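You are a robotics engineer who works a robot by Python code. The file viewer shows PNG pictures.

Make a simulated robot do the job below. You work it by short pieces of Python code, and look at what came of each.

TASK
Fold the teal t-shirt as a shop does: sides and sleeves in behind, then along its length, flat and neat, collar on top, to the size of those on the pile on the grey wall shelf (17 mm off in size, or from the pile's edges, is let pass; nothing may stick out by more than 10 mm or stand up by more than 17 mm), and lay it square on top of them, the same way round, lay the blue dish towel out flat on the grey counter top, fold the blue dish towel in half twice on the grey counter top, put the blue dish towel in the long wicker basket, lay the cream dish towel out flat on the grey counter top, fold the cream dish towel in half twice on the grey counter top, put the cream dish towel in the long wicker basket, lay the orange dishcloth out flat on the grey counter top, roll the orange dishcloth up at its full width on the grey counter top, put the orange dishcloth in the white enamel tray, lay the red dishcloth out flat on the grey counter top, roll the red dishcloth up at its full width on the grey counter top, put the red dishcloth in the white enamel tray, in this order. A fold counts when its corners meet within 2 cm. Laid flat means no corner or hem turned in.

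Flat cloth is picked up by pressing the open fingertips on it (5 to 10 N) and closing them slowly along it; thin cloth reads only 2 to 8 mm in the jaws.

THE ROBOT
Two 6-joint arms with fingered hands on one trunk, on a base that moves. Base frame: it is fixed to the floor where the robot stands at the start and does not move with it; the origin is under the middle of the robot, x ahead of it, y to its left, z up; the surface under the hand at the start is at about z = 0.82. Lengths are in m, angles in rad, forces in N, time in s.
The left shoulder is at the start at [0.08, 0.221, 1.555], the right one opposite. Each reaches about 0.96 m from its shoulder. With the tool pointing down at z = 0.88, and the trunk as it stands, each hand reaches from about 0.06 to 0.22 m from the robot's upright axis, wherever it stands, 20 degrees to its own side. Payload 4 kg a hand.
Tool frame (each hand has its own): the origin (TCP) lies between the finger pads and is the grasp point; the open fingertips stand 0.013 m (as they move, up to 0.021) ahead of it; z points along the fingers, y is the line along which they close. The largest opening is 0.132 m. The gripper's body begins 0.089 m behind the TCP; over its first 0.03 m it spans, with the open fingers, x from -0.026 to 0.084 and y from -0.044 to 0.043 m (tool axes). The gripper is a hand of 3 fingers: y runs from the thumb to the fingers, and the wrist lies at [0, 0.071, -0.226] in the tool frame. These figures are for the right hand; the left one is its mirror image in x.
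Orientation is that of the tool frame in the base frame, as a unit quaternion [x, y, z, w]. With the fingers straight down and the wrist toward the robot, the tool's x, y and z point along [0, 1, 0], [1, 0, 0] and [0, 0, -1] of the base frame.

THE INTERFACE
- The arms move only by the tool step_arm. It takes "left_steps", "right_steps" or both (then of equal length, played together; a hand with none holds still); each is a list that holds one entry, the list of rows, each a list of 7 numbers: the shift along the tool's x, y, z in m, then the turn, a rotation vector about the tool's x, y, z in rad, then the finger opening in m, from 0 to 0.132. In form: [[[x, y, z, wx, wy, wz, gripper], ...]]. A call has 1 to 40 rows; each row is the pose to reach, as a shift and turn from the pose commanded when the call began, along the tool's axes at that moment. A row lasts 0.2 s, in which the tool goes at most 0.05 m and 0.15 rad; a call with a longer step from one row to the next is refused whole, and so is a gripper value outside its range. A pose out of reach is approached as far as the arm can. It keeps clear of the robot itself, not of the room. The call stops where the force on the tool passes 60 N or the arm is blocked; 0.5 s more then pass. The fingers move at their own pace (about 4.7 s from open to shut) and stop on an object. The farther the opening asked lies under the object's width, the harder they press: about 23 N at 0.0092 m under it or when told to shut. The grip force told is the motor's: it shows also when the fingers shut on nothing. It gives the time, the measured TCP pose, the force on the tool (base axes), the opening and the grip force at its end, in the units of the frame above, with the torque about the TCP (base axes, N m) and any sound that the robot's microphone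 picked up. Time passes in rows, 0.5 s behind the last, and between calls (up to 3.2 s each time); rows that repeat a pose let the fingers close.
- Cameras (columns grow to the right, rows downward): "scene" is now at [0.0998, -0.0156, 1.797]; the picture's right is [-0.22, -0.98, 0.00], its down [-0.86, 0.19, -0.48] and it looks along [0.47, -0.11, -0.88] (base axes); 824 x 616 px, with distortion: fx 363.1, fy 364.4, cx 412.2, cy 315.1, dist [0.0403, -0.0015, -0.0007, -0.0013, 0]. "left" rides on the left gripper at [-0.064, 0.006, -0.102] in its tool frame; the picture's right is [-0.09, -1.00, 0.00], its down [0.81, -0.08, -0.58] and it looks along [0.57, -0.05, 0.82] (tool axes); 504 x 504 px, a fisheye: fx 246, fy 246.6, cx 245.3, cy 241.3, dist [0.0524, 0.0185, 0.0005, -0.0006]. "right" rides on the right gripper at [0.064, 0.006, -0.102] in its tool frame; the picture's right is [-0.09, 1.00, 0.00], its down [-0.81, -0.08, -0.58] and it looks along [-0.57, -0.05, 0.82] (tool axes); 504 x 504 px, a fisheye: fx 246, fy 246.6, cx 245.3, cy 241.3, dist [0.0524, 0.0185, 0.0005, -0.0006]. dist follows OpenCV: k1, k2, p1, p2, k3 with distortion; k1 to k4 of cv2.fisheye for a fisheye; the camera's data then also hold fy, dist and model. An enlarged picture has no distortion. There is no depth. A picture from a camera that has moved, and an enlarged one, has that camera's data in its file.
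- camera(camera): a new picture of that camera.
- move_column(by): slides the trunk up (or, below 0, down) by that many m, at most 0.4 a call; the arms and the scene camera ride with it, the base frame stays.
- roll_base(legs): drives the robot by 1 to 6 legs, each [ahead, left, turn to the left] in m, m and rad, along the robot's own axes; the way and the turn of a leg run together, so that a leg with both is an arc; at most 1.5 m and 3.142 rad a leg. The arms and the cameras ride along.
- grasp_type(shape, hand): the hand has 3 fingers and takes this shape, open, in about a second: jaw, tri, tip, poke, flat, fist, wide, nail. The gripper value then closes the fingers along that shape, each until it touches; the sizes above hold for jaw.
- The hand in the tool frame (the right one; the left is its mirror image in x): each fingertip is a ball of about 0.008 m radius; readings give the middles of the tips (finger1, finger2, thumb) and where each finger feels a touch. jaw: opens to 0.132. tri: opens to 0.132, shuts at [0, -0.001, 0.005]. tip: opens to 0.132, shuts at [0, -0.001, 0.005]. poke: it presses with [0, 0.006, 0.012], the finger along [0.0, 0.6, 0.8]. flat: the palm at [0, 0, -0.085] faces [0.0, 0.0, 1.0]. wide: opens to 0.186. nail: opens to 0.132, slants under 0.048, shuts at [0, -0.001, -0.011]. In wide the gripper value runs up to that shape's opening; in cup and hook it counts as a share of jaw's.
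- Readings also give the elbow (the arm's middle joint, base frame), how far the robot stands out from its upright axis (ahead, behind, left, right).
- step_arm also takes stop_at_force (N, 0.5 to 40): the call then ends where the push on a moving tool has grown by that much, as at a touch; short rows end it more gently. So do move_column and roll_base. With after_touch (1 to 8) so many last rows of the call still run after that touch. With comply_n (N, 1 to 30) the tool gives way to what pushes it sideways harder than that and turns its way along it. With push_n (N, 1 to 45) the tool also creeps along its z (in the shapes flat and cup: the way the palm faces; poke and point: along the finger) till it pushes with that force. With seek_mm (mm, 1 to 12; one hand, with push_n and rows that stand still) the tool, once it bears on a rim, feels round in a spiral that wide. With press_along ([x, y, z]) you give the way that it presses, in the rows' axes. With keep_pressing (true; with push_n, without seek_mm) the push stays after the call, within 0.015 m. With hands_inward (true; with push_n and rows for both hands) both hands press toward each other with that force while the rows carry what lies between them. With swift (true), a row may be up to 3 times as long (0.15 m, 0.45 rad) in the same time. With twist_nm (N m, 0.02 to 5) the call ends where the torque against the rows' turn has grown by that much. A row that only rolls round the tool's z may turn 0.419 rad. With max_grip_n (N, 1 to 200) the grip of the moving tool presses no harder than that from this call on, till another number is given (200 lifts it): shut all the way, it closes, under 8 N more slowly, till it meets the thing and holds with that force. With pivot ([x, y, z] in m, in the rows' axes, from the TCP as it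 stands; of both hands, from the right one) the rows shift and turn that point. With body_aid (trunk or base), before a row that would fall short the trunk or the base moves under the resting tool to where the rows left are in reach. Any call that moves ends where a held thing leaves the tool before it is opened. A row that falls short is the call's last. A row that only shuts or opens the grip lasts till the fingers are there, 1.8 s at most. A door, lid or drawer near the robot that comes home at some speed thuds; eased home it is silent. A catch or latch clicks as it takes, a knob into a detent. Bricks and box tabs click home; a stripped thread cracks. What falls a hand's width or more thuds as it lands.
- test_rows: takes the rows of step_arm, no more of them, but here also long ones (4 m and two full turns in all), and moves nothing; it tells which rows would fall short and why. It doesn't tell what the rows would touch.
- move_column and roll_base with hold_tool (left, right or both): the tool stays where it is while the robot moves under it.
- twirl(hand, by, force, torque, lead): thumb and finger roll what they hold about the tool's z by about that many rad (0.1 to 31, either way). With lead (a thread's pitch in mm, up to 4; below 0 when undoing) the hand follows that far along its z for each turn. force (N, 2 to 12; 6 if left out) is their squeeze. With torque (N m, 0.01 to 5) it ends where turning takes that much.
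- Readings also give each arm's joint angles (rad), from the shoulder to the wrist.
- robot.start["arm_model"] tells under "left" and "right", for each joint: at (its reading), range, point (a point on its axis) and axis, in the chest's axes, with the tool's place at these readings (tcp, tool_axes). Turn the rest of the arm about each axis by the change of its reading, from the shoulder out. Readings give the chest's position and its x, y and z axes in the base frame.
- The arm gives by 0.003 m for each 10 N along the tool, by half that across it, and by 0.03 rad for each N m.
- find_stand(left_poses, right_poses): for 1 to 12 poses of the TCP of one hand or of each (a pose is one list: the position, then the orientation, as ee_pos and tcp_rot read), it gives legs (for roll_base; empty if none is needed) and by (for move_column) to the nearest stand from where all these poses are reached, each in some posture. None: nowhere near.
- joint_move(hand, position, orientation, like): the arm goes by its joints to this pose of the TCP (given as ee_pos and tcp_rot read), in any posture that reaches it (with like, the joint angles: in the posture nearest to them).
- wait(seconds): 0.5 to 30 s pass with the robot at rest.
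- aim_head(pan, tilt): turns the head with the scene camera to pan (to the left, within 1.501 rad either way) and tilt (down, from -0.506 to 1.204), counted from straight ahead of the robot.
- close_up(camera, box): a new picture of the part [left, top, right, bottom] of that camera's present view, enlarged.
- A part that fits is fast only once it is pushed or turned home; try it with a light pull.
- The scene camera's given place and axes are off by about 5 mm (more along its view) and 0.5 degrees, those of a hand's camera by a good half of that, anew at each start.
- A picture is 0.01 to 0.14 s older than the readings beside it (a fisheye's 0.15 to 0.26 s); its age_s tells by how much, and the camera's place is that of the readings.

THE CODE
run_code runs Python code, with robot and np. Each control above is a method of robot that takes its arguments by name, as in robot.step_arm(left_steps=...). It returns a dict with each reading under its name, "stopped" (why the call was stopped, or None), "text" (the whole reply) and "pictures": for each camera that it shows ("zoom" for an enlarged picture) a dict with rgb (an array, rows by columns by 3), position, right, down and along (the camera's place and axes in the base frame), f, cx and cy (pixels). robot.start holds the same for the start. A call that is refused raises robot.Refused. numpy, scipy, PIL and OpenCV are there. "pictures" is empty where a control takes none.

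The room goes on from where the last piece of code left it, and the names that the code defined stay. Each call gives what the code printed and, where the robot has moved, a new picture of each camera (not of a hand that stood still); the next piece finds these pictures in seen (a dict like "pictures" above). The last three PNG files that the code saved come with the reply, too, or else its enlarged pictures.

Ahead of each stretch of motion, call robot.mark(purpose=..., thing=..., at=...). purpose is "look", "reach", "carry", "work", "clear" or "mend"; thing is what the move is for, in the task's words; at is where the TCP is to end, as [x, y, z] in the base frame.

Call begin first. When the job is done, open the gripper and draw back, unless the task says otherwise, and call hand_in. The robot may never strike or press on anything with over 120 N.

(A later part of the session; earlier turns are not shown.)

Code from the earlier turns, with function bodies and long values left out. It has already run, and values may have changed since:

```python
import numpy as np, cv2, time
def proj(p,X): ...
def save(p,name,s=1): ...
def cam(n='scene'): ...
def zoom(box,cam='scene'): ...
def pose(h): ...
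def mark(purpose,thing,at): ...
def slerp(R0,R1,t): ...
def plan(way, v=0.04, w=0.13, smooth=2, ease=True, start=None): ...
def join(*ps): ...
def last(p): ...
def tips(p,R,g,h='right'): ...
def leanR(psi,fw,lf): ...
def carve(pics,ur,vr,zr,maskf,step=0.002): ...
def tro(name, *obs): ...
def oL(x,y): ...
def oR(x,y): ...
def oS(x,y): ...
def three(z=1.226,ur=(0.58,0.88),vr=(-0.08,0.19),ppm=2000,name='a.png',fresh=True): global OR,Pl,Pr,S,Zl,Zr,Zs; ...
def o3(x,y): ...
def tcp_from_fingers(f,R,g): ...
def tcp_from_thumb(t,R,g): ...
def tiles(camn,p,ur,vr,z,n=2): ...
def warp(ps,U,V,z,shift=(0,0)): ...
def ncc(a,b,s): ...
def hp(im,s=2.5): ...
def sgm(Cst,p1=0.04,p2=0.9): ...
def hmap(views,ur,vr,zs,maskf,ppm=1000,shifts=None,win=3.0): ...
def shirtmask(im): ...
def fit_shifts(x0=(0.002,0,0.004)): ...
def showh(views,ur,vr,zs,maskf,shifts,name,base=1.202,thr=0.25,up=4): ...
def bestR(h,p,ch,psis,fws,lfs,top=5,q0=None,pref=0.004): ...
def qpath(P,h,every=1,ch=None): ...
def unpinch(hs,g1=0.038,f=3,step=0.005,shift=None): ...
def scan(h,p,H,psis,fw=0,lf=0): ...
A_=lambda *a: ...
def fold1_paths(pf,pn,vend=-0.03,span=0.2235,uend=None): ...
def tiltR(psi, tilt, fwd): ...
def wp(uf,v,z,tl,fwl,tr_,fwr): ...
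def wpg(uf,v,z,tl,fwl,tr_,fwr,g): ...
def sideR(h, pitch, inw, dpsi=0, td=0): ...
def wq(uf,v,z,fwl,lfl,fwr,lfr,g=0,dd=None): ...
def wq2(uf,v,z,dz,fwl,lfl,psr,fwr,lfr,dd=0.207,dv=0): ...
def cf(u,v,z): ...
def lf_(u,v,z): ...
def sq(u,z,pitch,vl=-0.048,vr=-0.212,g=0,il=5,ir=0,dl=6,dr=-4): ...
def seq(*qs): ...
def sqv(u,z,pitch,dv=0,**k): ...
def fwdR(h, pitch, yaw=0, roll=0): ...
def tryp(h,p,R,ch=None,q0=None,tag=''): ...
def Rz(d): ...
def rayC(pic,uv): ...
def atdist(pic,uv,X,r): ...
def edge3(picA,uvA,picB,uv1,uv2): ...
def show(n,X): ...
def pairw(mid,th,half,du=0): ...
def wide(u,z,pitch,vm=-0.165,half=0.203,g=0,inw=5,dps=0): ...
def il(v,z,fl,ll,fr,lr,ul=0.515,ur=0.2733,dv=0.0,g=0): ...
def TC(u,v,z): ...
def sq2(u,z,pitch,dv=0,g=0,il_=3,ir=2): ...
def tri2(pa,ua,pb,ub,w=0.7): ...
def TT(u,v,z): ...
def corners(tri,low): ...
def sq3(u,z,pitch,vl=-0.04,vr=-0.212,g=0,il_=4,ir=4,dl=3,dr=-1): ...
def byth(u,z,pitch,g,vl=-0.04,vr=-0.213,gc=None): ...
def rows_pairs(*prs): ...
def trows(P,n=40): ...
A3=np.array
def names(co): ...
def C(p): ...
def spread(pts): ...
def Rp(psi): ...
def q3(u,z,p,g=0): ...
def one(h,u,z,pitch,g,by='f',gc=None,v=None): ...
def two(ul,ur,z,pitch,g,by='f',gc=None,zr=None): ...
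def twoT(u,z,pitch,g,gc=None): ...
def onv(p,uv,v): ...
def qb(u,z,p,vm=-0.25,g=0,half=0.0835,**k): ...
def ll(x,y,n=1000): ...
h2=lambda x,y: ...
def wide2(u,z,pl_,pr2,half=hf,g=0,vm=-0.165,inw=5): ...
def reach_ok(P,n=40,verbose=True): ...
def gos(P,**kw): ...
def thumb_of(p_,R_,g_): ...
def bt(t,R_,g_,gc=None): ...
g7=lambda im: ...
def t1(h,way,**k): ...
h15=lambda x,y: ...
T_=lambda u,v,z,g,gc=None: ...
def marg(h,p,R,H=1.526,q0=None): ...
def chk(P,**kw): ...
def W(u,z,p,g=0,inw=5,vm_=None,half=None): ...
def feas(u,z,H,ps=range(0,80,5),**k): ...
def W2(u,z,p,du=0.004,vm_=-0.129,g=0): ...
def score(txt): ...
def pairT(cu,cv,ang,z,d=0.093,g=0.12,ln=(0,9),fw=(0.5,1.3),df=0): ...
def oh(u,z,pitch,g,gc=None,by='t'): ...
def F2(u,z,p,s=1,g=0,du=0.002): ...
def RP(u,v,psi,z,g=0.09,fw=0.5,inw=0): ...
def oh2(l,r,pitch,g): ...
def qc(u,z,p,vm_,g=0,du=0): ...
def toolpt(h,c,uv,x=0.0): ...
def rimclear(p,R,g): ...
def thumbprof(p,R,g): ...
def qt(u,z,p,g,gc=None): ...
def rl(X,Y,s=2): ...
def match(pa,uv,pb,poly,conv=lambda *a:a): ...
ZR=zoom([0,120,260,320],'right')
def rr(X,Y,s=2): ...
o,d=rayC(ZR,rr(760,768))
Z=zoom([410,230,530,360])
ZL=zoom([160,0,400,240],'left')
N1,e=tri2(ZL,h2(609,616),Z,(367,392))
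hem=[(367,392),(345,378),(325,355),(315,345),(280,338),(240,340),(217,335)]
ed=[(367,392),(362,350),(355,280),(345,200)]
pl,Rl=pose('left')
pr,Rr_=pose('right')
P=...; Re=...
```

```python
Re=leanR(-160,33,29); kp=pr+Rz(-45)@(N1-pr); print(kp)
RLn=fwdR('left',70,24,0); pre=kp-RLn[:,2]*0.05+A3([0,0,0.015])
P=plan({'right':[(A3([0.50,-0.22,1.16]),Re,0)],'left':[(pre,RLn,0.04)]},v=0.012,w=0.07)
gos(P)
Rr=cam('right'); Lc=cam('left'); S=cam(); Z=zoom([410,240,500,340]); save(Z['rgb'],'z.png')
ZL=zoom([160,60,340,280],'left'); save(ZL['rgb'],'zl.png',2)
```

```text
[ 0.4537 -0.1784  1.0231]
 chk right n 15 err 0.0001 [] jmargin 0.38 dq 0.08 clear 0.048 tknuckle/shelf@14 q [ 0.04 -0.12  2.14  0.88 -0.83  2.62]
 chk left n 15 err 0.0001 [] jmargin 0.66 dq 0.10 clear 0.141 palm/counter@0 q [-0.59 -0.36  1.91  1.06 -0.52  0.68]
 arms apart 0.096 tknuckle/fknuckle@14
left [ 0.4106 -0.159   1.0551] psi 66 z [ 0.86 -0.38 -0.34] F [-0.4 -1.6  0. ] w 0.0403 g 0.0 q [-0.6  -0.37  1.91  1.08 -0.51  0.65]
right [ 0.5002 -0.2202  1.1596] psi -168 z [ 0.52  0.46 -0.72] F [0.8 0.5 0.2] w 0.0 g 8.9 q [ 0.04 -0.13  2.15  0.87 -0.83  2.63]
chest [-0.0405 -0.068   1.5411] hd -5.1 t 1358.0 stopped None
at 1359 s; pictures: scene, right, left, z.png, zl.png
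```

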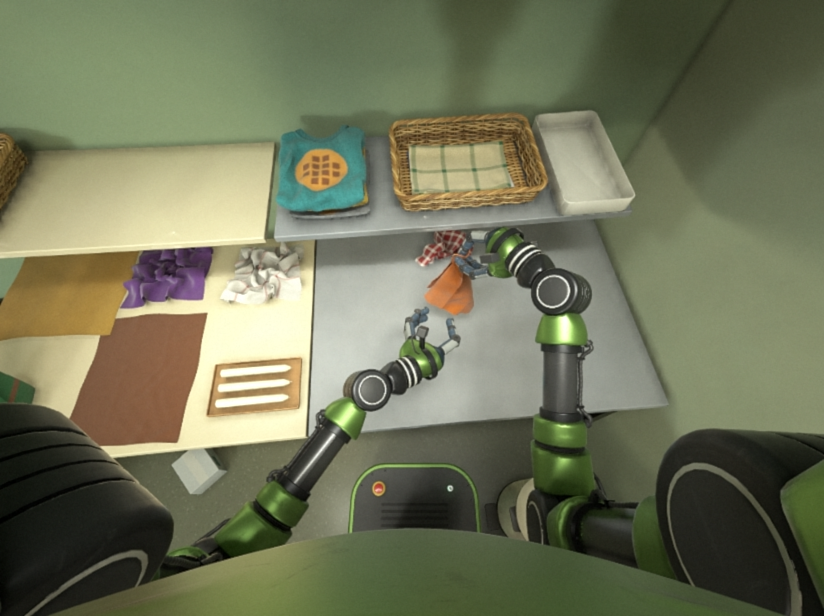

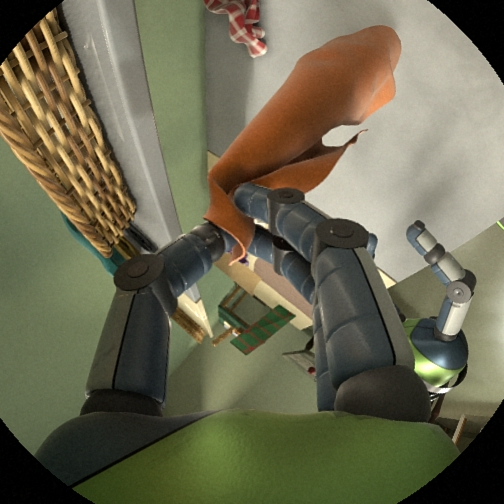

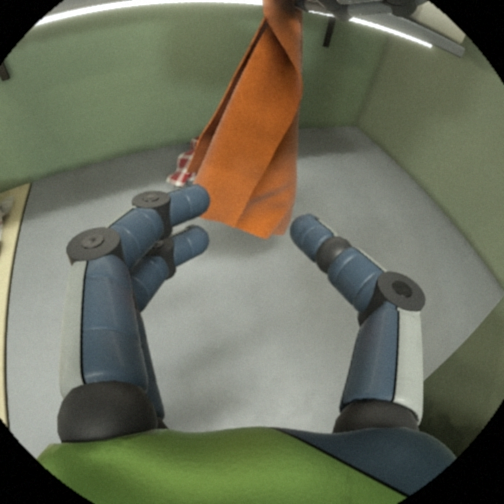

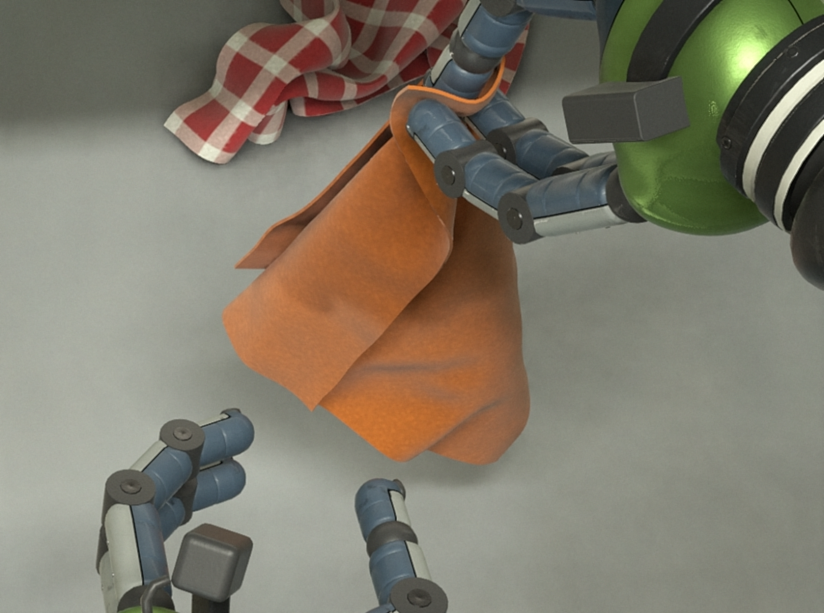

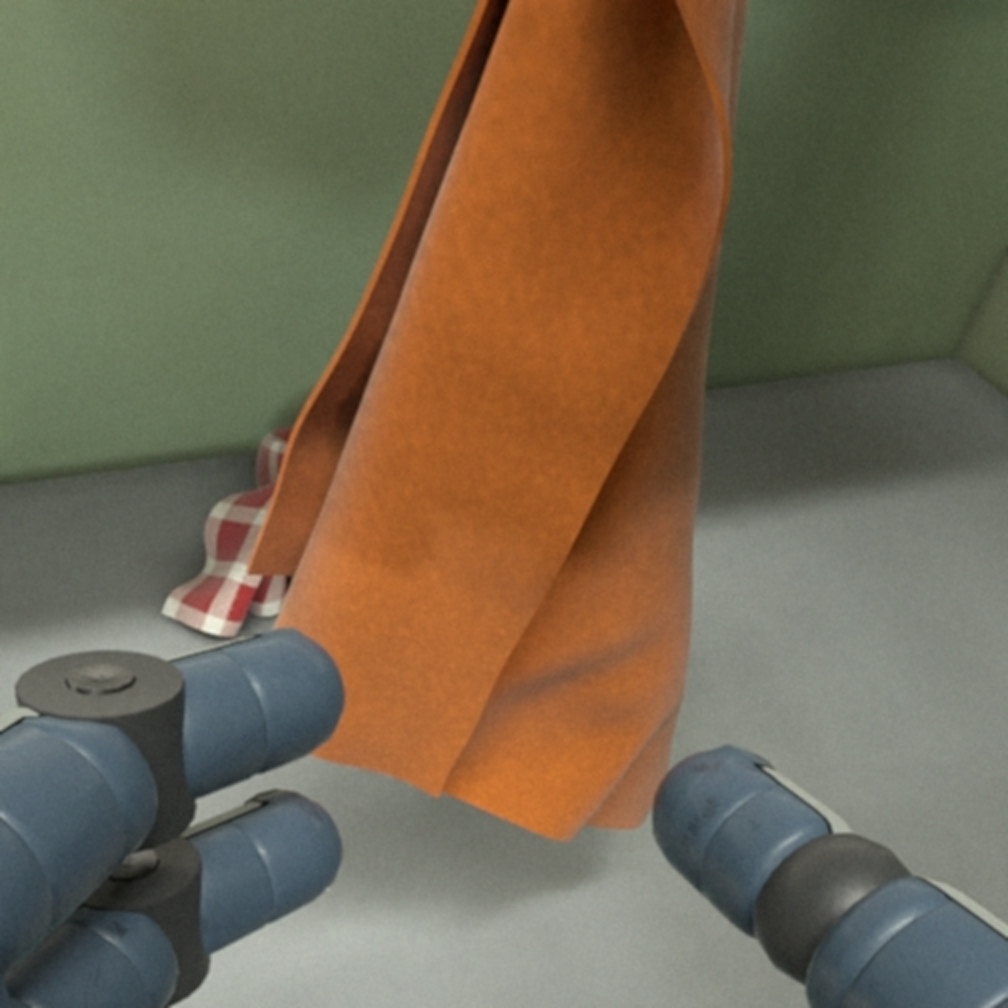

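```python
pr,Rr_=pose('right')
for nm,a,b in [('Ca',(440,797),(312,411)),('Cb',(250,573),(236,267)),('fold',(565,842),(400,461)),('f2',(640,828),(490,464))]:
    X,e=tri2(ZL,h2(*a),Z,b); print(nm,np.round(X,4),round(e,4),round(np.linalg.norm(X-pr),3),np.round(proj(Rr,X)))
ZR=zoom([190,10,420,280],'right'); save(ZR['rgb'],'zr.png',2)
for uv in [(400,777),(330,760)]: print(match(ZL,h2(*uv),Z,[(312,411),(280,383),(245,362),(222,318)]))
for uv in [(470,740),(520,640),(620,450),(715,250)]: print(match(ZL,h2(*uv),Z,[(312,411),(360,358),(410,303),(450,255),(452,215)]))
```

```text
Ca [ 0.491  -0.1877  0.9538] 0.0112 0.209 [366. 127.]
Cb [ 0.5523 -0.1575  0.9843] 0.0026 0.193 [300. 131.]
fold [ 0.4706 -0.2188  0.9457] 0.0059 0.216 [398. 111.]
f2 [ 0.4895 -0.2637  0.9066] 0.0004 0.257 [408.  56.]
(array([ 0.5004, -0.1829,  0.9501]), np.float64(0.0002))
(array([ 0.5267, -0.1705,  0.9326]), np.float64(0.0003))
(array([ 0.4651, -0.1775,  1.0102]), np.float64(0.0098))
(array([ 0.4679, -0.1879,  1.0307]), np.float64(0.0083))
(array([ 0.4854, -0.214 ,  1.0542]), np.float64(0.0064))
(array([ 0.4616, -0.2069,  1.0977]), np.float64(0.0044))
at 1361 s; pictures: zr.png
```

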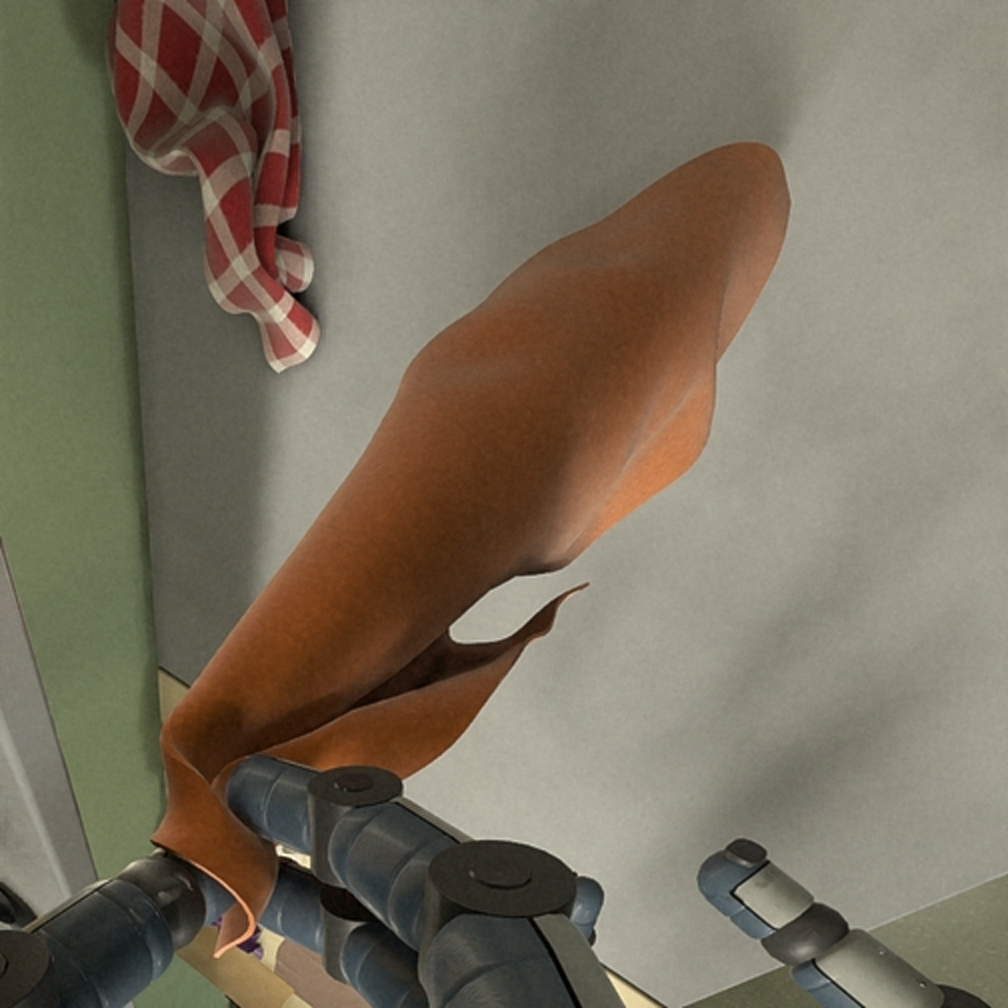

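```python
print(np.round(Rr_,3))
for nm,X in zip(('finger +x (camera side)','finger -x','thumb'),tips(pr,Rr_,0)): print(nm,np.round(X,3),np.round(proj(Z,X)),np.round(2*np.array(proj(ZR,X))))
S=cam(); Z2=zoom([440,240,485,285]); save(Z2['rgb'],'z2.png')
Lc=cam('left'); ZL2=zoom([220,0,340,110],'left'); save(ZL2['rgb'],'zl2.png',2)
```

```text
[[ 0.415 -0.746  0.522]
 [-0.873 -0.165  0.458]
 [-0.255 -0.646 -0.72 ]]
finger +x (camera side) [ 0.502 -0.23   1.148] [480. 121.] [282. 799.]
finger -x [ 0.492 -0.209  1.154] [426. 139.] [289. 898.]
thumb [ 0.509 -0.217  1.163] [445.  81.] [205. 860.]
at 1361 s; pictures: z2.png, zl2.png
```

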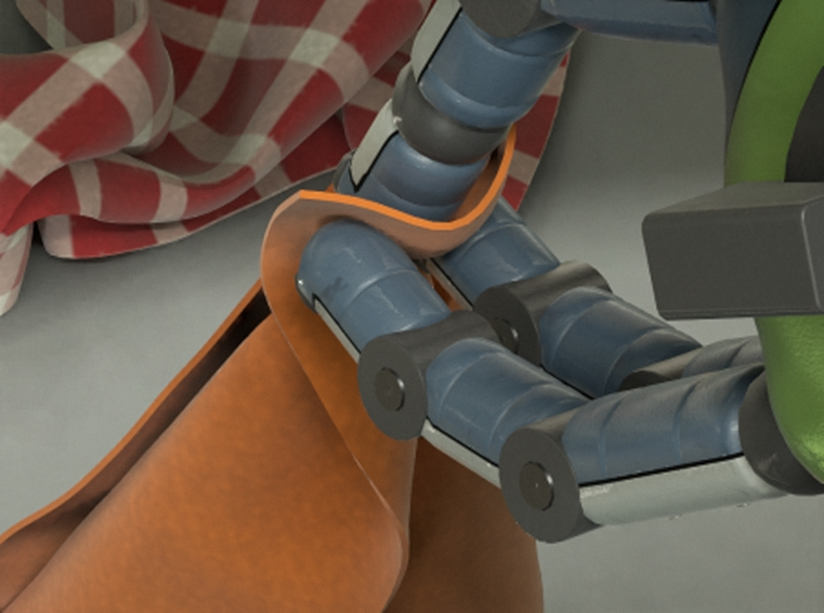

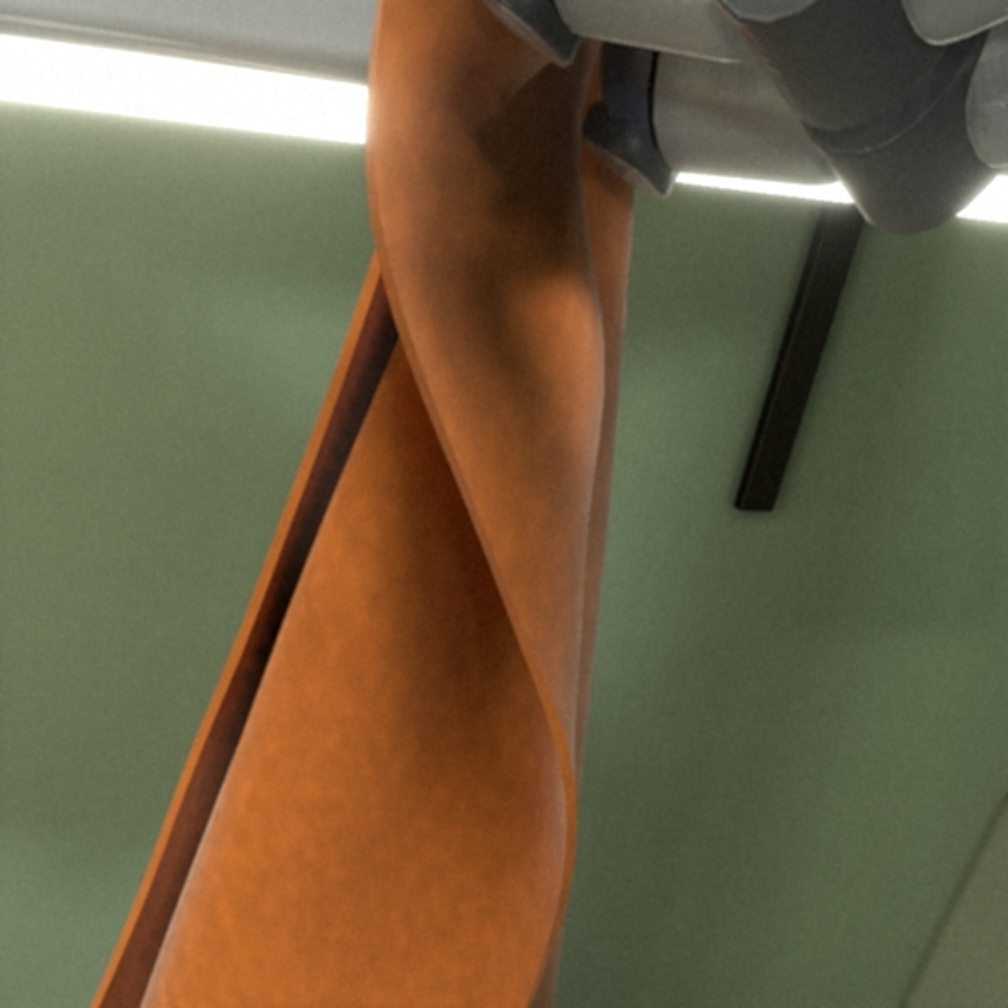

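```python
pl,Rl=pose('left')
Cb=A3([0.5523,-0.1575,0.9843])
for dy,hd in [(30,-58),(35,-52),(25,-62)]:
    Re=Rz(dy)@Rr_; pn=A3([0.485,-0.245,1.16]); kp=pn+Rz(dy)@(Cb-pr)
    RLn=fwdR('left',75,-hd,0); pre=kp-RLn[:,2]*0.06+A3([0,0,0.015])
    P=plan({'right':[(0.5*(pr+pn),Rz(dy/2)@Rr_,0),(pn,Re,0)],'left':[(A3([0.415,-0.105,1.035]),slerp(Rl,RLn,0.5),0.036),(pre,RLn,0.03)]},v=0.014,w=0.06)
    PP=join(P,plan({'right':[(pn,Re,0)],'left':[(kp+RLn[:,2]*0.02+A3([0,0,0.015]),RLn,0.03)]},start=last(P)))
    print(dy,np.round(kp,3),chk(PP),reach_ok(PP))
```

```text
30 [ 0.499 -0.165  0.985]  chk right n 16 err 0.0000 [] jmargin 0.40 dq 0.07 clear 0.048 tknuckle/shelf@0 q [ 0.25  0.1   1.89  1.35 -1.43  2.28]
 chk left n 16 err 0.0001 [] jmargin 0.42 dq 0.14 clear 0.088 wrist/shelf@15 q [-0.17  0.14  1.18  1.4  -1.43 -0.06]
 arms apart 0.098 tknuckle/fknuckle@0
 True
35 [ 0.492 -0.164  0.985]  chk right n 17 err 0.0000 [] jmargin 0.40 dq 0.07 clear 0.042 cam/shelf@12 q [ 0.26  0.14  1.83  1.39 -1.5   2.26]
 chk left n 17 err 0.0001 [] jmargin 0.56 dq 0.11 clear 0.104 cam/shelf@16 q [-0.2   0.06  1.27  1.43 -1.3  -0.02]
 arms apart 0.098 tknuckle/fknuckle@0
 True
25 [ 0.506 -0.166  0.985]  chk right n 18 err 0.0000 [] jmargin 0.39 dq 0.05 clear 0.048 tknuckle/shelf@0 q [ 0.25  0.05  1.95  1.31 -1.34  2.31]
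 chk left n 18 err 0.0000 [] jmargin 0.34 dq 0.13 clear 0.072 wrist/shelf@17 q [-0.15  0.2   1.09  1.38 -1.5  -0.1 ]
 arms apart 0.098 tknuckle/fknuckle@0
 True
at 1361 s; pictures: scene
```

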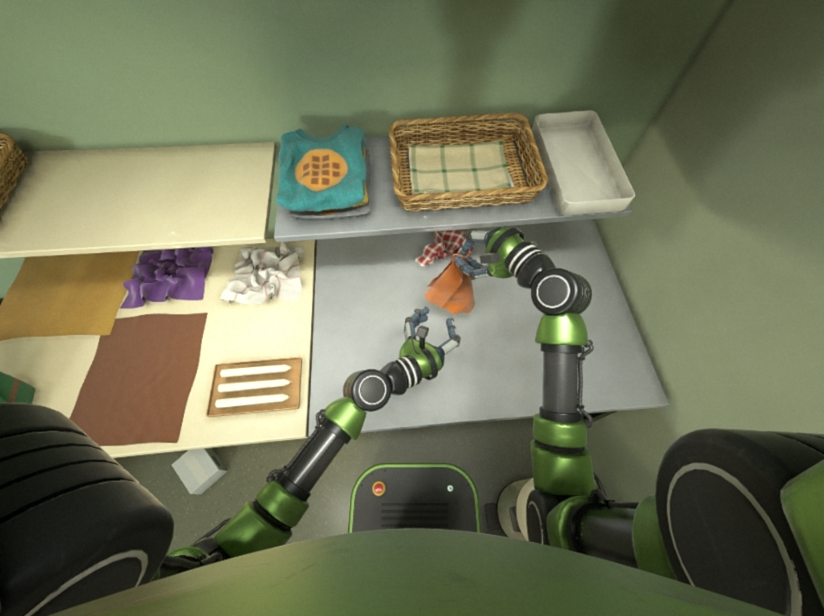

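```python
dy,hd=30,-60
Re=Rz(dy)@Rr_; pn=A3([0.485,-0.245,1.16]); kp=pn+Rz(dy)@(Cb-pr)
RLn=fwdR('left',75,-hd,0); pre=kp-RLn[:,2]*0.06+A3([0,0,0.012])
P=plan({'right':[(0.5*(pr+pn),Rz(dy/2)@Rr_,0),(pn,Re,0)],'left':[(A3([0.42,-0.105,1.035]),slerp(Rl,RLn,0.5),0.036),(pre,RLn,0.03)]},v=0.011,w=0.05)
mark('reach','orange dishcloth',kp)
gos(P)
Rr=cam('right'); Lc=cam('left'); S=cam(); Z=zoom([405,245,495,345]); save(Z['rgb'],'z.png')
ZL=zoom([160,60,340,280],'left'); save(ZL['rgb'],'zl.png',2)
```

```text
chk right n 15 err 0.0000 [] jmargin 0.39 dq 0.05 clear 0.048 tknuckle/shelf@0 q [ 0.25  0.1   1.89  1.35 -1.43  2.28]
 chk left n 15 err 0.0001 [] jmargin 0.38 dq 0.11 clear 0.107 wrist/shelf@14 q [-0.01 -0.    1.4   1.36 -1.63 -0.02]
 arms apart 0.097 tknuckle/fknuckle@0
left [ 0.4701 -0.1145  1.0129] psi 30 z [ 0.48 -0.84 -0.26] F [-0.9 -2.5 -0.3] w 0.0302 g 0.2 q [-0.01 -0.01  1.42  1.35 -1.63 -0.01]
right [ 0.4849 -0.2452  1.16  ] psi -138 z [ 0.23  0.66 -0.72] F [2.1 1.7 1.8] w 0.0 g 8.9 q [ 0.26  0.09  1.91  1.35 -1.42  2.29]
chest [-0.0392 -0.0683  1.5411] hd -5.1 t 1364.8 stopped None
at 1365 s; pictures: scene, right, left, z.png, zl.png
```

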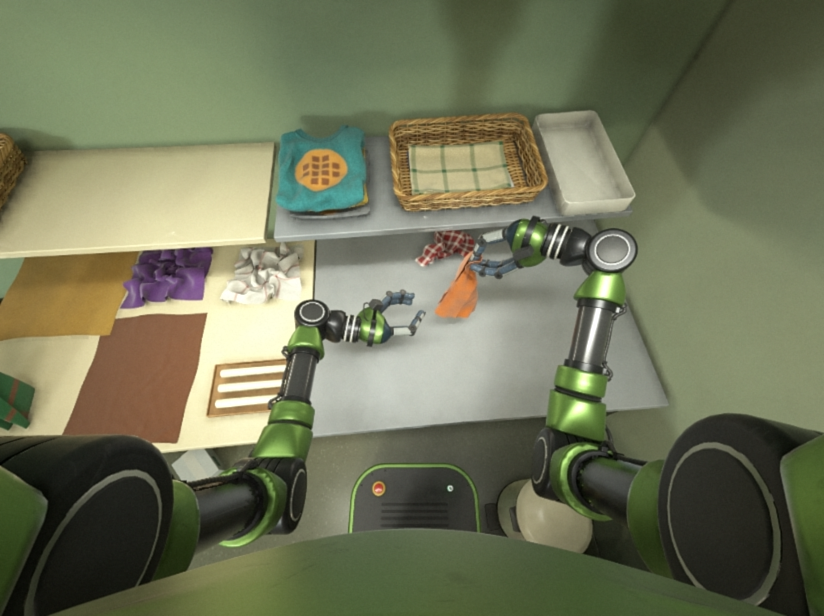

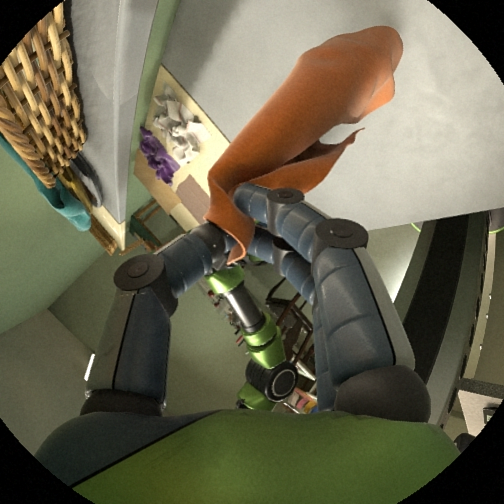

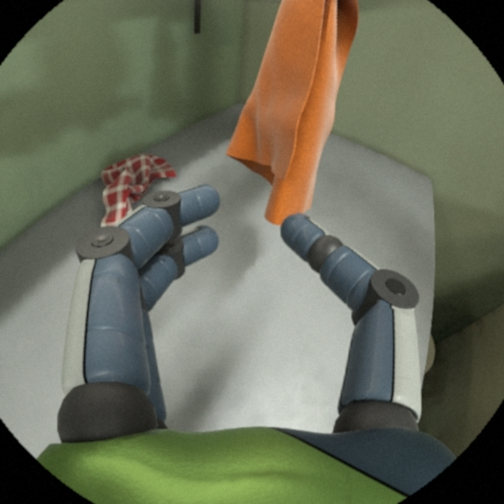

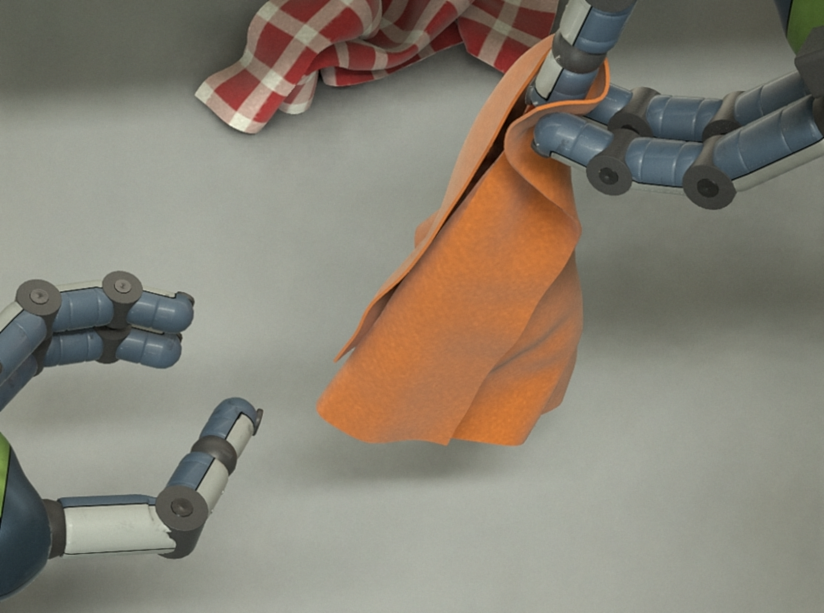

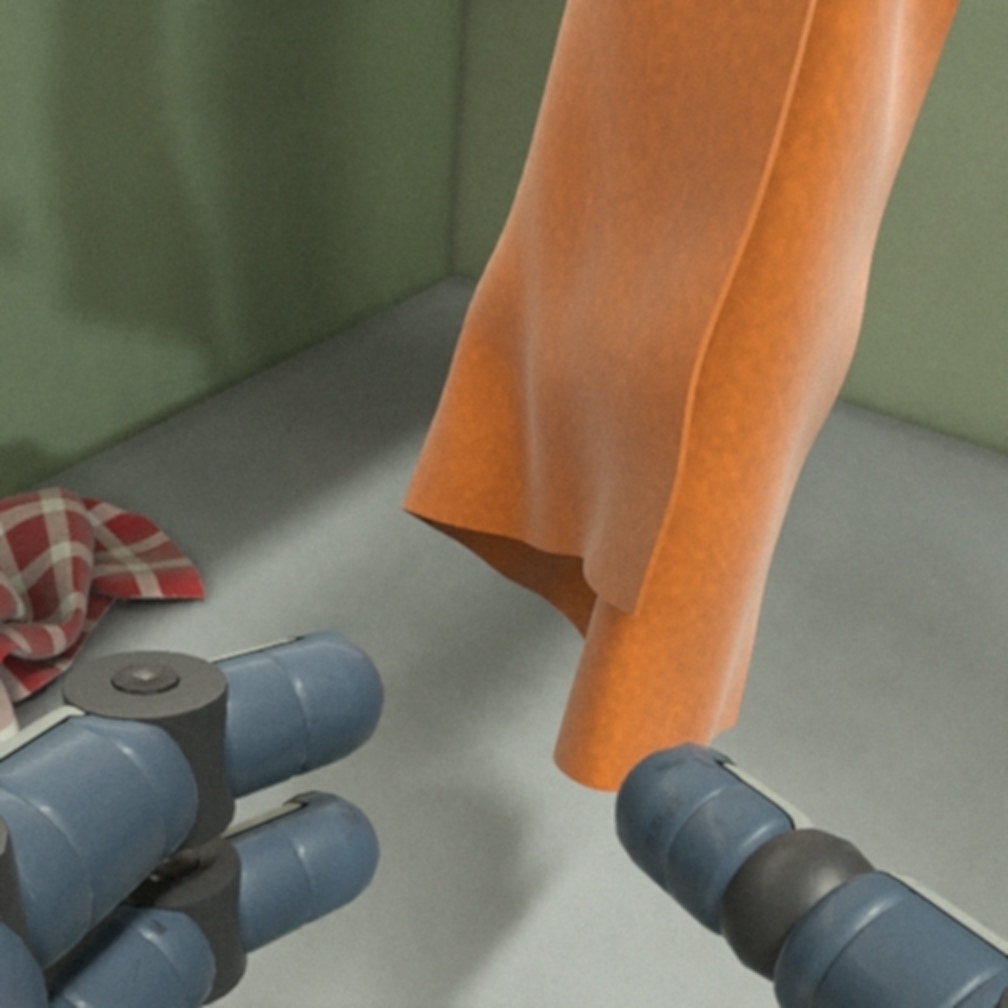

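```python
N1,e=tri2(ZL,h2(636,613),Z,(337,361)); print(N1,e,np.linalg.norm(N1-pose('right')[0]))
ed=[(337,361),(352,340),(370,305),(400,275),(430,240),(465,190),(500,140)]
for uv in [(655,555),(678,490),(692,390),(725,290),(770,160)]: print('edge',match(ZL,h2(*uv),Z,ed))
print('far fold',tri2(ZL,h2(405,510),Z,(415,240)))
print('front fold bottom',tri2(ZL,h2(600,788),Z,(318,410)),tri2(ZL,h2(738,722),Z,(447,444)))
sil=[(318,408),(345,365),(380,310),(420,260),(460,205)]
for uv in [(620,720),(660,600),(700,480),(740,350)]: print('front fold',match(ZL,h2(*uv),Z,sil))
Z2=zoom([430,280,460,325]); save(Z2['rgb'],'z2.png')
```

```text
[ 0.4756 -0.1746  1.0071] 0.003709359665200778 0.16868176589145428
edge (array([ 0.4741, -0.1747,  1.018 ]), np.float64(0.0001))
edge (array([ 0.474 , -0.1778,  1.028 ]), np.float64(0.0001))
edge (array([ 0.4773, -0.1826,  1.0407]), np.float64(0.0001))
edge (array([ 0.477 , -0.1854,  1.0536]), np.float64(0.0))
edge (array([ 0.4775, -0.1924,  1.0674]), np.float64(0.0001))
far fold (array([ 0.5511, -0.2186,  0.9767]), np.float64(0.0008485160913120386))
front fold bottom (array([ 0.4721, -0.1679,  0.972 ]), np.float64(0.00467875646405725)) (array([ 0.4589, -0.2205,  0.9578]), np.float64(0.004862251842546726))
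front fold (array([ 0.4713, -0.1694,  0.9879]), np.float64(0.0004))
front fold (array([ 0.4716, -0.1753,  1.0103]), np.float64(0.0003))
front fold (array([ 0.4719, -0.1804,  1.0293]), np.float64(0.0003))
front fold (array([ 0.4726, -0.1854,  1.0468]), np.float64(0.0001))
at 1365 s; pictures: z2.png
```

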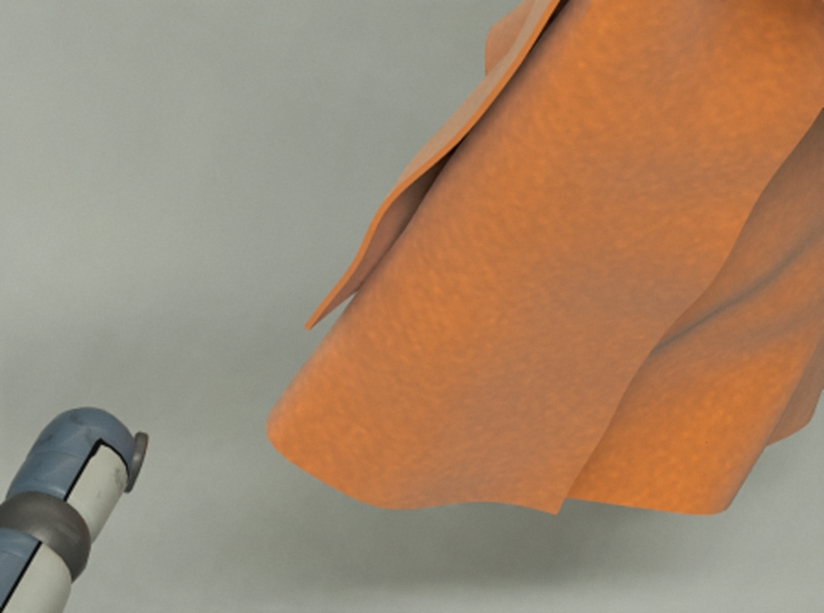

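```python
pl,Rl=pose('left'); pr,Rr_=pose('right')
for psi,fw,lf in [(55,42,-18),(50,45,-25),(40,45,-30),(45,50,-25)]:
    Re=leanR(psi,fw,lf); print('gravity in tool',np.round(Re.T@A3([0,0,-1]),2),'z',np.round(Re[:,2],2))
    RLn=fwdR('left',78,32,0)
    P=plan({'right':[(A3([0.495,-0.25,1.16]),leanR(-80,38,20),0),(A3([0.50,-0.26,1.16]),leanR(-20,50,0),0),(A3([0.505,-0.28,1.165]),Re,0)],'left':[(A3([0.44,-0.10,1.0]),slerp(Rl,RLn,0.3),0.03),(A3([0.41,-0.13,0.99]),slerp(Rl,RLn,0.7),0.034),(A3([0.40,-0.18,0.985]),RLn,0.036)]},v=0.018,w=0.1)
    print(psi,chk(P),reach_ok(P))
```

```text
gravity in tool [ 0.7  -0.15  0.7 ] z [ 0.66 -0.28 -0.7 ]
right hand would fall short: row 21, 22, 23, 24, 25, 26, 27, 28, 29, 30, 31, 32, 33, 34, 35, 36, 37, 38, 39, 40 (row 21: joint 5 at its end (1 is at the shoulder); short by 0.002 m and 0.052 rad; another posture of the arm reaches the last pose; with body_aid the robot looks for a place from which the rows are in reach)
left fin
55  chk right n 41 err 0.0859 [20, 21, 22, 23, 24, 25, 26, 27, 28, 29, 30, 31, 32, 33, 34, 35, 36, 37, 38, 39, 40] jmargin 0.00 dq 0.10 clear 0.039 fknuckle/basket@33 q [-0.44  0.15  2.   -1.02 -2.01 -0.86]
 chk left n 41 err 0.0001 [] jmargin 0.38 dq 0.04 clear 0.107 wrist/shelf@0 q [-0.56 -0.29  1.55  1.73 -0.61 -0.17]
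 arms apart 0.125 cam/cam@40
 False
gravity in tool [ 0.77 -0.15  0.62] z [ 0.68 -0.38 -0.62]
right hand would fall short: row 21, 22, 23, 24, 25, 26, 27, 28, 29, 30, 31, 32, 33, 34, 35, 36, 37, 38, 39, 40 (row 21: joint 5 at its end (1 is at the shoulder); short by 0.002 m and 0.052 rad; no clear posture reaches the last pose from here; it does with the base 0.071 m ahead and 0.071 to the left; it does with the tool tur
50  chk right n 41 err 0.0836 [21, 22, 23, 24, 25, 26, 27, 28, 29, 30, 31, 32, 33, 34, 35, 36, 37, 38, 39, 40] jmargin 0.00 dq 0.10 clear 0.038 fknuckle/shelf@37 q [-0.49  0.15  1.96 -1.1  -2.01 -0.71]
 chk left n 41 err 0.0001 [] jmargin 0.38 dq 0.04 clear 0.107 wrist/shelf@0 q [-0.56 -0.29  1.55  1.73 -0.61 -0.17]
 arms apart 0.114 cam/cam@40
 False
gravity in tool [ 0.78 -0.23  0.59] z [ 0.67 -0.45 -0.59]
right hand would fall short: row 22, 23, 24, 25, 26, 27, 28, 29, 30, 31, 32, 33, 34, 35, 36, 37, 38, 39, 40 (row 22: joint 5 at its end (1 is at the shoulder); short by 0.002 m and 0.052 rad; no clear posture reaches the last pose from here; it does with the base 0.0 m ahead and 0.1 to the left; it does with the tool turned by [
40  chk right n 40 err 0.0872 [21, 22, 23, 24, 25, 26, 27, 28, 29, 30, 31, 32, 33, 34, 35, 36, 37, 38, 39] jmargin 0.00 dq 0.11 clear 0.031 fknuckle/shelf@38 q [-0.5   0.17  1.92 -1.09 -2.01 -0.54]
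 chk left n 40 err 0.0001 [] jmargin 0.38 dq 0.04 clear 0.107 wrist/shelf@0 q [-0.56 -0.29  1.55  1.73 -0.61 -0.17]
 arms apart 0.118 cam/cam@39
 False
gravity in tool [ 0.79 -0.26  0.56] z [ 0.74 -0.37 -0.56]
right hand would fall short: row 22, 23, 24, 25, 26, 27, 28, 29, 30, 31, 32, 33, 34, 35, 36, 37, 38, 39, 40 (row 22: joint 5 at its end (1 is at the shoulder); short by 0.002 m and 0.052 rad; another posture of the arm reaches the last pose; with body_aid the robot looks for a place from which the rows are in reach)
left fingert
45  chk right n 40 err 0.0638 [20, 21, 22, 23, 24, 25, 26, 27, 28, 29, 30, 31, 32, 33, 34, 35, 36, 37] jmargin 0.00 dq 0.10 clear 0.043 fknuckle/shelf@36 q [-0.49  0.11  1.99 -1.05 -1.99 -0.56]
 chk left n 40 err 0.0001 [] jmargin 0.38 dq 0.04 clear 0.107 wrist/shelf@0 q [-0.56 -0.29  1.55  1.73 -0.61 -0.17]
 arms apart 0.106 cam/cam@39
 False
at 1365 s; pictures: scene
```

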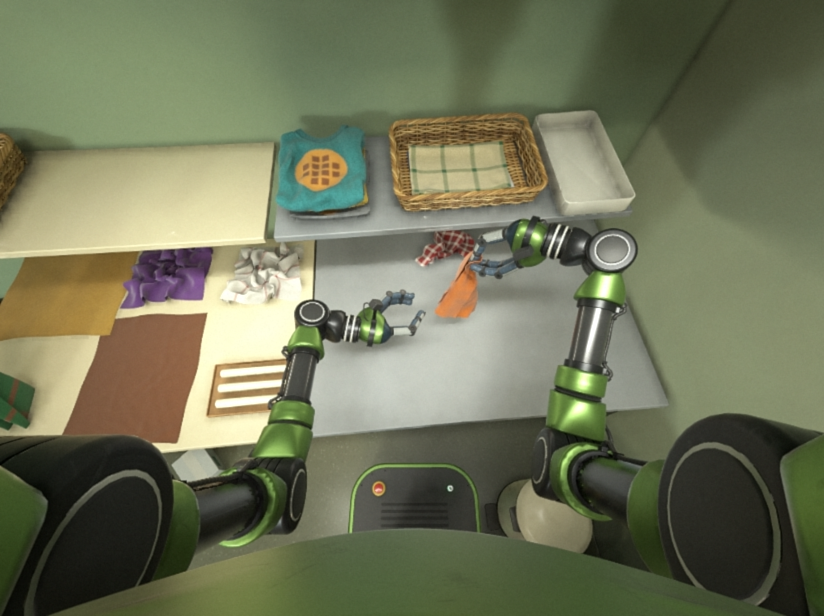

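```python
def camdown(pitch,hd,roll): return Rz(hd)@sideR('right',pitch,0)@Rz(-roll)
for pitch,hd,roll in [(64,-10,65),(68,-20,65),(62,0,70),(70,-10,60)]:
    Re=camdown(pitch,hd,roll); print('gravity in tool',np.round(Re.T@A3([0,0,-1]),2),'z',np.round(Re[:,2],2))
    RLn=fwdR('left',80,25,0); pn=A3([0.51,-0.26,1.135])
    P=plan({'right':[(A3([0.495,-0.25,1.15]),leanR(-80,45,20),0),(A3([0.50,-0.255,1.14]),leanR(-15,62,3),0),(pn,Re,0)],'left':[(A3([0.44,-0.10,0.99]),slerp(Rl,RLn,0.3),0.03),(A3([0.41,-0.13,0.97]),slerp(Rl,RLn,0.7),0.034),(A3([0.40,-0.18,0.955]),RLn,0.036)]},v=0.018,w=0.1)
    PP=join(P,plan({'right':[(pn,Re,0)],'left':[(A3([0.48,-0.25,0.95]),RLn,0.03)]},start=last(P)))
    print(pitch,hd,roll,chk(PP),reach_ok(PP))
```

```text
gravity in tool [ 0.81 -0.38  0.44] z [ 0.89 -0.16 -0.44]
right hand would fall short: row 31, 32, 33, 34, 35, 36, 37, 38, 39, 40 (row 31: joint 5 at its end (1 is at the shoulder); short by 0.001 m and 5.812 rad; another posture of the arm reaches the last pose; with body_aid the robot looks for a place from which the rows are in reach)
left fingertips at the last pose, as now bent (b
64 -10 65  chk right n 47 err 0.0001 [] jmargin 0.23 dq 0.10 clear 0.051 fknuckle/shelf@39 q [-0.48 -0.07  2.03 -0.92 -1.64 -0.43]
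 chk left n 47 err 0.0001 [] jmargin 0.38 dq 0.10 clear 0.103 palm/counter@46 q [-0.67  0.04  1.1   2.19 -0.48 -0.62]
 arms apart 0.053 cam/cam@46
 False
gravity in tool [ 0.84 -0.39  0.37] z [ 0.87 -0.32 -0.37]
right hand would fall short: row 32 (row 32: joint 5 at its end (1 is at the shoulder); short by 0.001 m and 5.829 rad; another posture of the arm reaches the last pose; with body_aid the robot looks for a place from which the rows are in reach)
left fingertips at the last pose, as now bent (base frame): [[0.542, -0.077, 0.96], 
68 -20 65  chk right n 47 err 0.0001 [] jmargin 0.20 dq 0.10 clear 0.046 fknuckle/shelf@41 q [-0.55 -0.02  1.94 -1.03 -1.76 -0.23]
 chk left n 47 err 0.0001 [] jmargin 0.38 dq 0.10 clear 0.103 palm/counter@46 q [-0.67  0.04  1.1   2.19 -0.48 -0.62]
 arms apart 0.046 cam/cam@45
 False
gravity in tool [ 0.83 -0.3   0.47] z [ 0.88  0.   -0.47]
right hand would fall short: row 29, 30, 31, 32, 33, 34, 35, 36, 37, 38, 39, 40 (row 29: joint 5 at its end (1 is at the shoulder); short by 0.001 m and 5.707 rad; another posture of the arm reaches the last pose; with body_aid the robot looks for a place from which the rows are in reach)
left fingertips at the last pose, as now
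62 0 70  chk right n 49 err 0.0001 [] jmargin 0.23 dq 0.10 clear 0.052 cam/shelf@0 q [-0.41 -0.12  2.09 -0.86 -1.46 -0.66]
 chk left n 49 err 0.0001 [] jmargin 0.38 dq 0.10 clear 0.103 palm/counter@48 q [-0.67  0.04  1.1   2.19 -0.48 -0.62]
 arms apart 0.058 cam/cam@48
 False
gravity in tool [ 0.81 -0.47  0.34] z [ 0.93 -0.16 -0.34]
right hand would fall short: row 31, 32, 33 (row 31: joint 5 at its end (1 is at the shoulder); short by 0.002 m and 5.568 rad; another posture of the arm reaches the last pose; with body_aid the robot looks for a place from which the rows are in reach)
left fingertips at the last pose, as now bent (base frame): [[0.542, -0.077,
70 -10 60  chk right n 46 err 0.0001 [] jmargin 0.23 dq 0.10 clear 0.052 cam/shelf@0 q [-0.49 -0.11  2.02 -0.92 -1.57 -0.26]
 chk left n 46 err 0.0001 [] jmargin 0.38 dq 0.10 clear 0.103 palm/counter@45 q [-0.67  0.04  1.1   2.19 -0.48 -0.62]
 arms apart 0.043 cam/cam@44
 False
at 1365 s; pictures: scene
```

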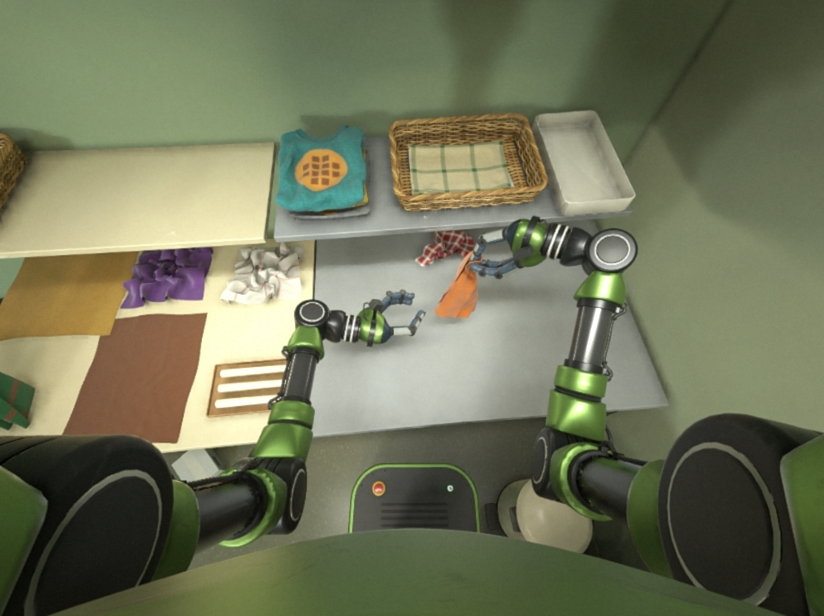

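```python
Re=camdown(64,-10,70); RLn=fwdR('left',80,25,0); pn=A3([0.51,-0.26,1.14])
P=plan({'right':[(A3([0.495,-0.25,1.155]),leanR(-80,45,20),0),(A3([0.50,-0.255,1.145]),leanR(-15,62,3),0),(pn,Re,0)],'left':[(A3([0.44,-0.10,0.99]),slerp(Rl,RLn,0.3),0.03),(A3([0.405,-0.13,0.975]),slerp(Rl,RLn,0.7),0.034),(A3([0.395,-0.175,0.965]),RLn,0.036)]},v=0.018,w=0.1)
k=22
Pa={h:P[h][:k] for h in P}; Pb={h:P[h][k:] for h in P}
if gos(Pa,show=False): gos(Pb)
Rr=cam('right'); Lc=cam('left'); S=cam(); Z=zoom([420,240,530,360]); save(Z['rgb'],'z.png')
ZL=zoom([160,0,400,260],'left'); save(ZL['rgb'],'zl.png',2)
```

```text
chk right n 22 err 0.0001 [] jmargin 0.22 dq 0.10 clear 0.052 cam/shelf@0 q [ 0.01 -0.03  2.17  0.61 -1.79  0.63]
 chk left n 22 err 0.0001 [] jmargin 0.38 dq 0.04 clear 0.107 wrist/shelf@0 q [-0.18 -0.27  1.53  1.53 -1.13 -0.13]
 arms apart 0.168 tknuckle/tknuckle@21
 chk right n 21 err 0.0000 [] jmargin 0.22 dq 0.09 clear 0.052 fknuckle/shelf@18 q [-0.49 -0.07  2.03 -0.98 -1.62 -0.49]
 chk left n 21 err 0.0001 [] jmargin 0.72 dq 0.05 clear 0.118 palm/counter@20 q [-0.68 -0.28  1.46  2.14 -0.44 -0.56]
 arms apart 0.099 cam/cam@20
left [ 0.396  -0.1751  0.965 ] psi 65 z [ 0.89 -0.41 -0.17] F [-0.8 -1.9  0.1] w 0.0349 g 0.1 q [-0.69 -0.28  1.46  2.17 -0.44 -0.58]
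right [ 0.5102 -0.2594  1.1399] psi 71 z [ 0.88 -0.15 -0.44] F [-1.2  2.2 -2.1] w 0.0 g 9.3 q [-0.49 -0.07  2.04 -0.98 -1.62 -0.5 ]
chest [-0.0403 -0.0678  1.5411] hd -5.1 t 1374.7 stopped None
at 1376 s; pictures: scene, right, left, z.png, zl.png
```

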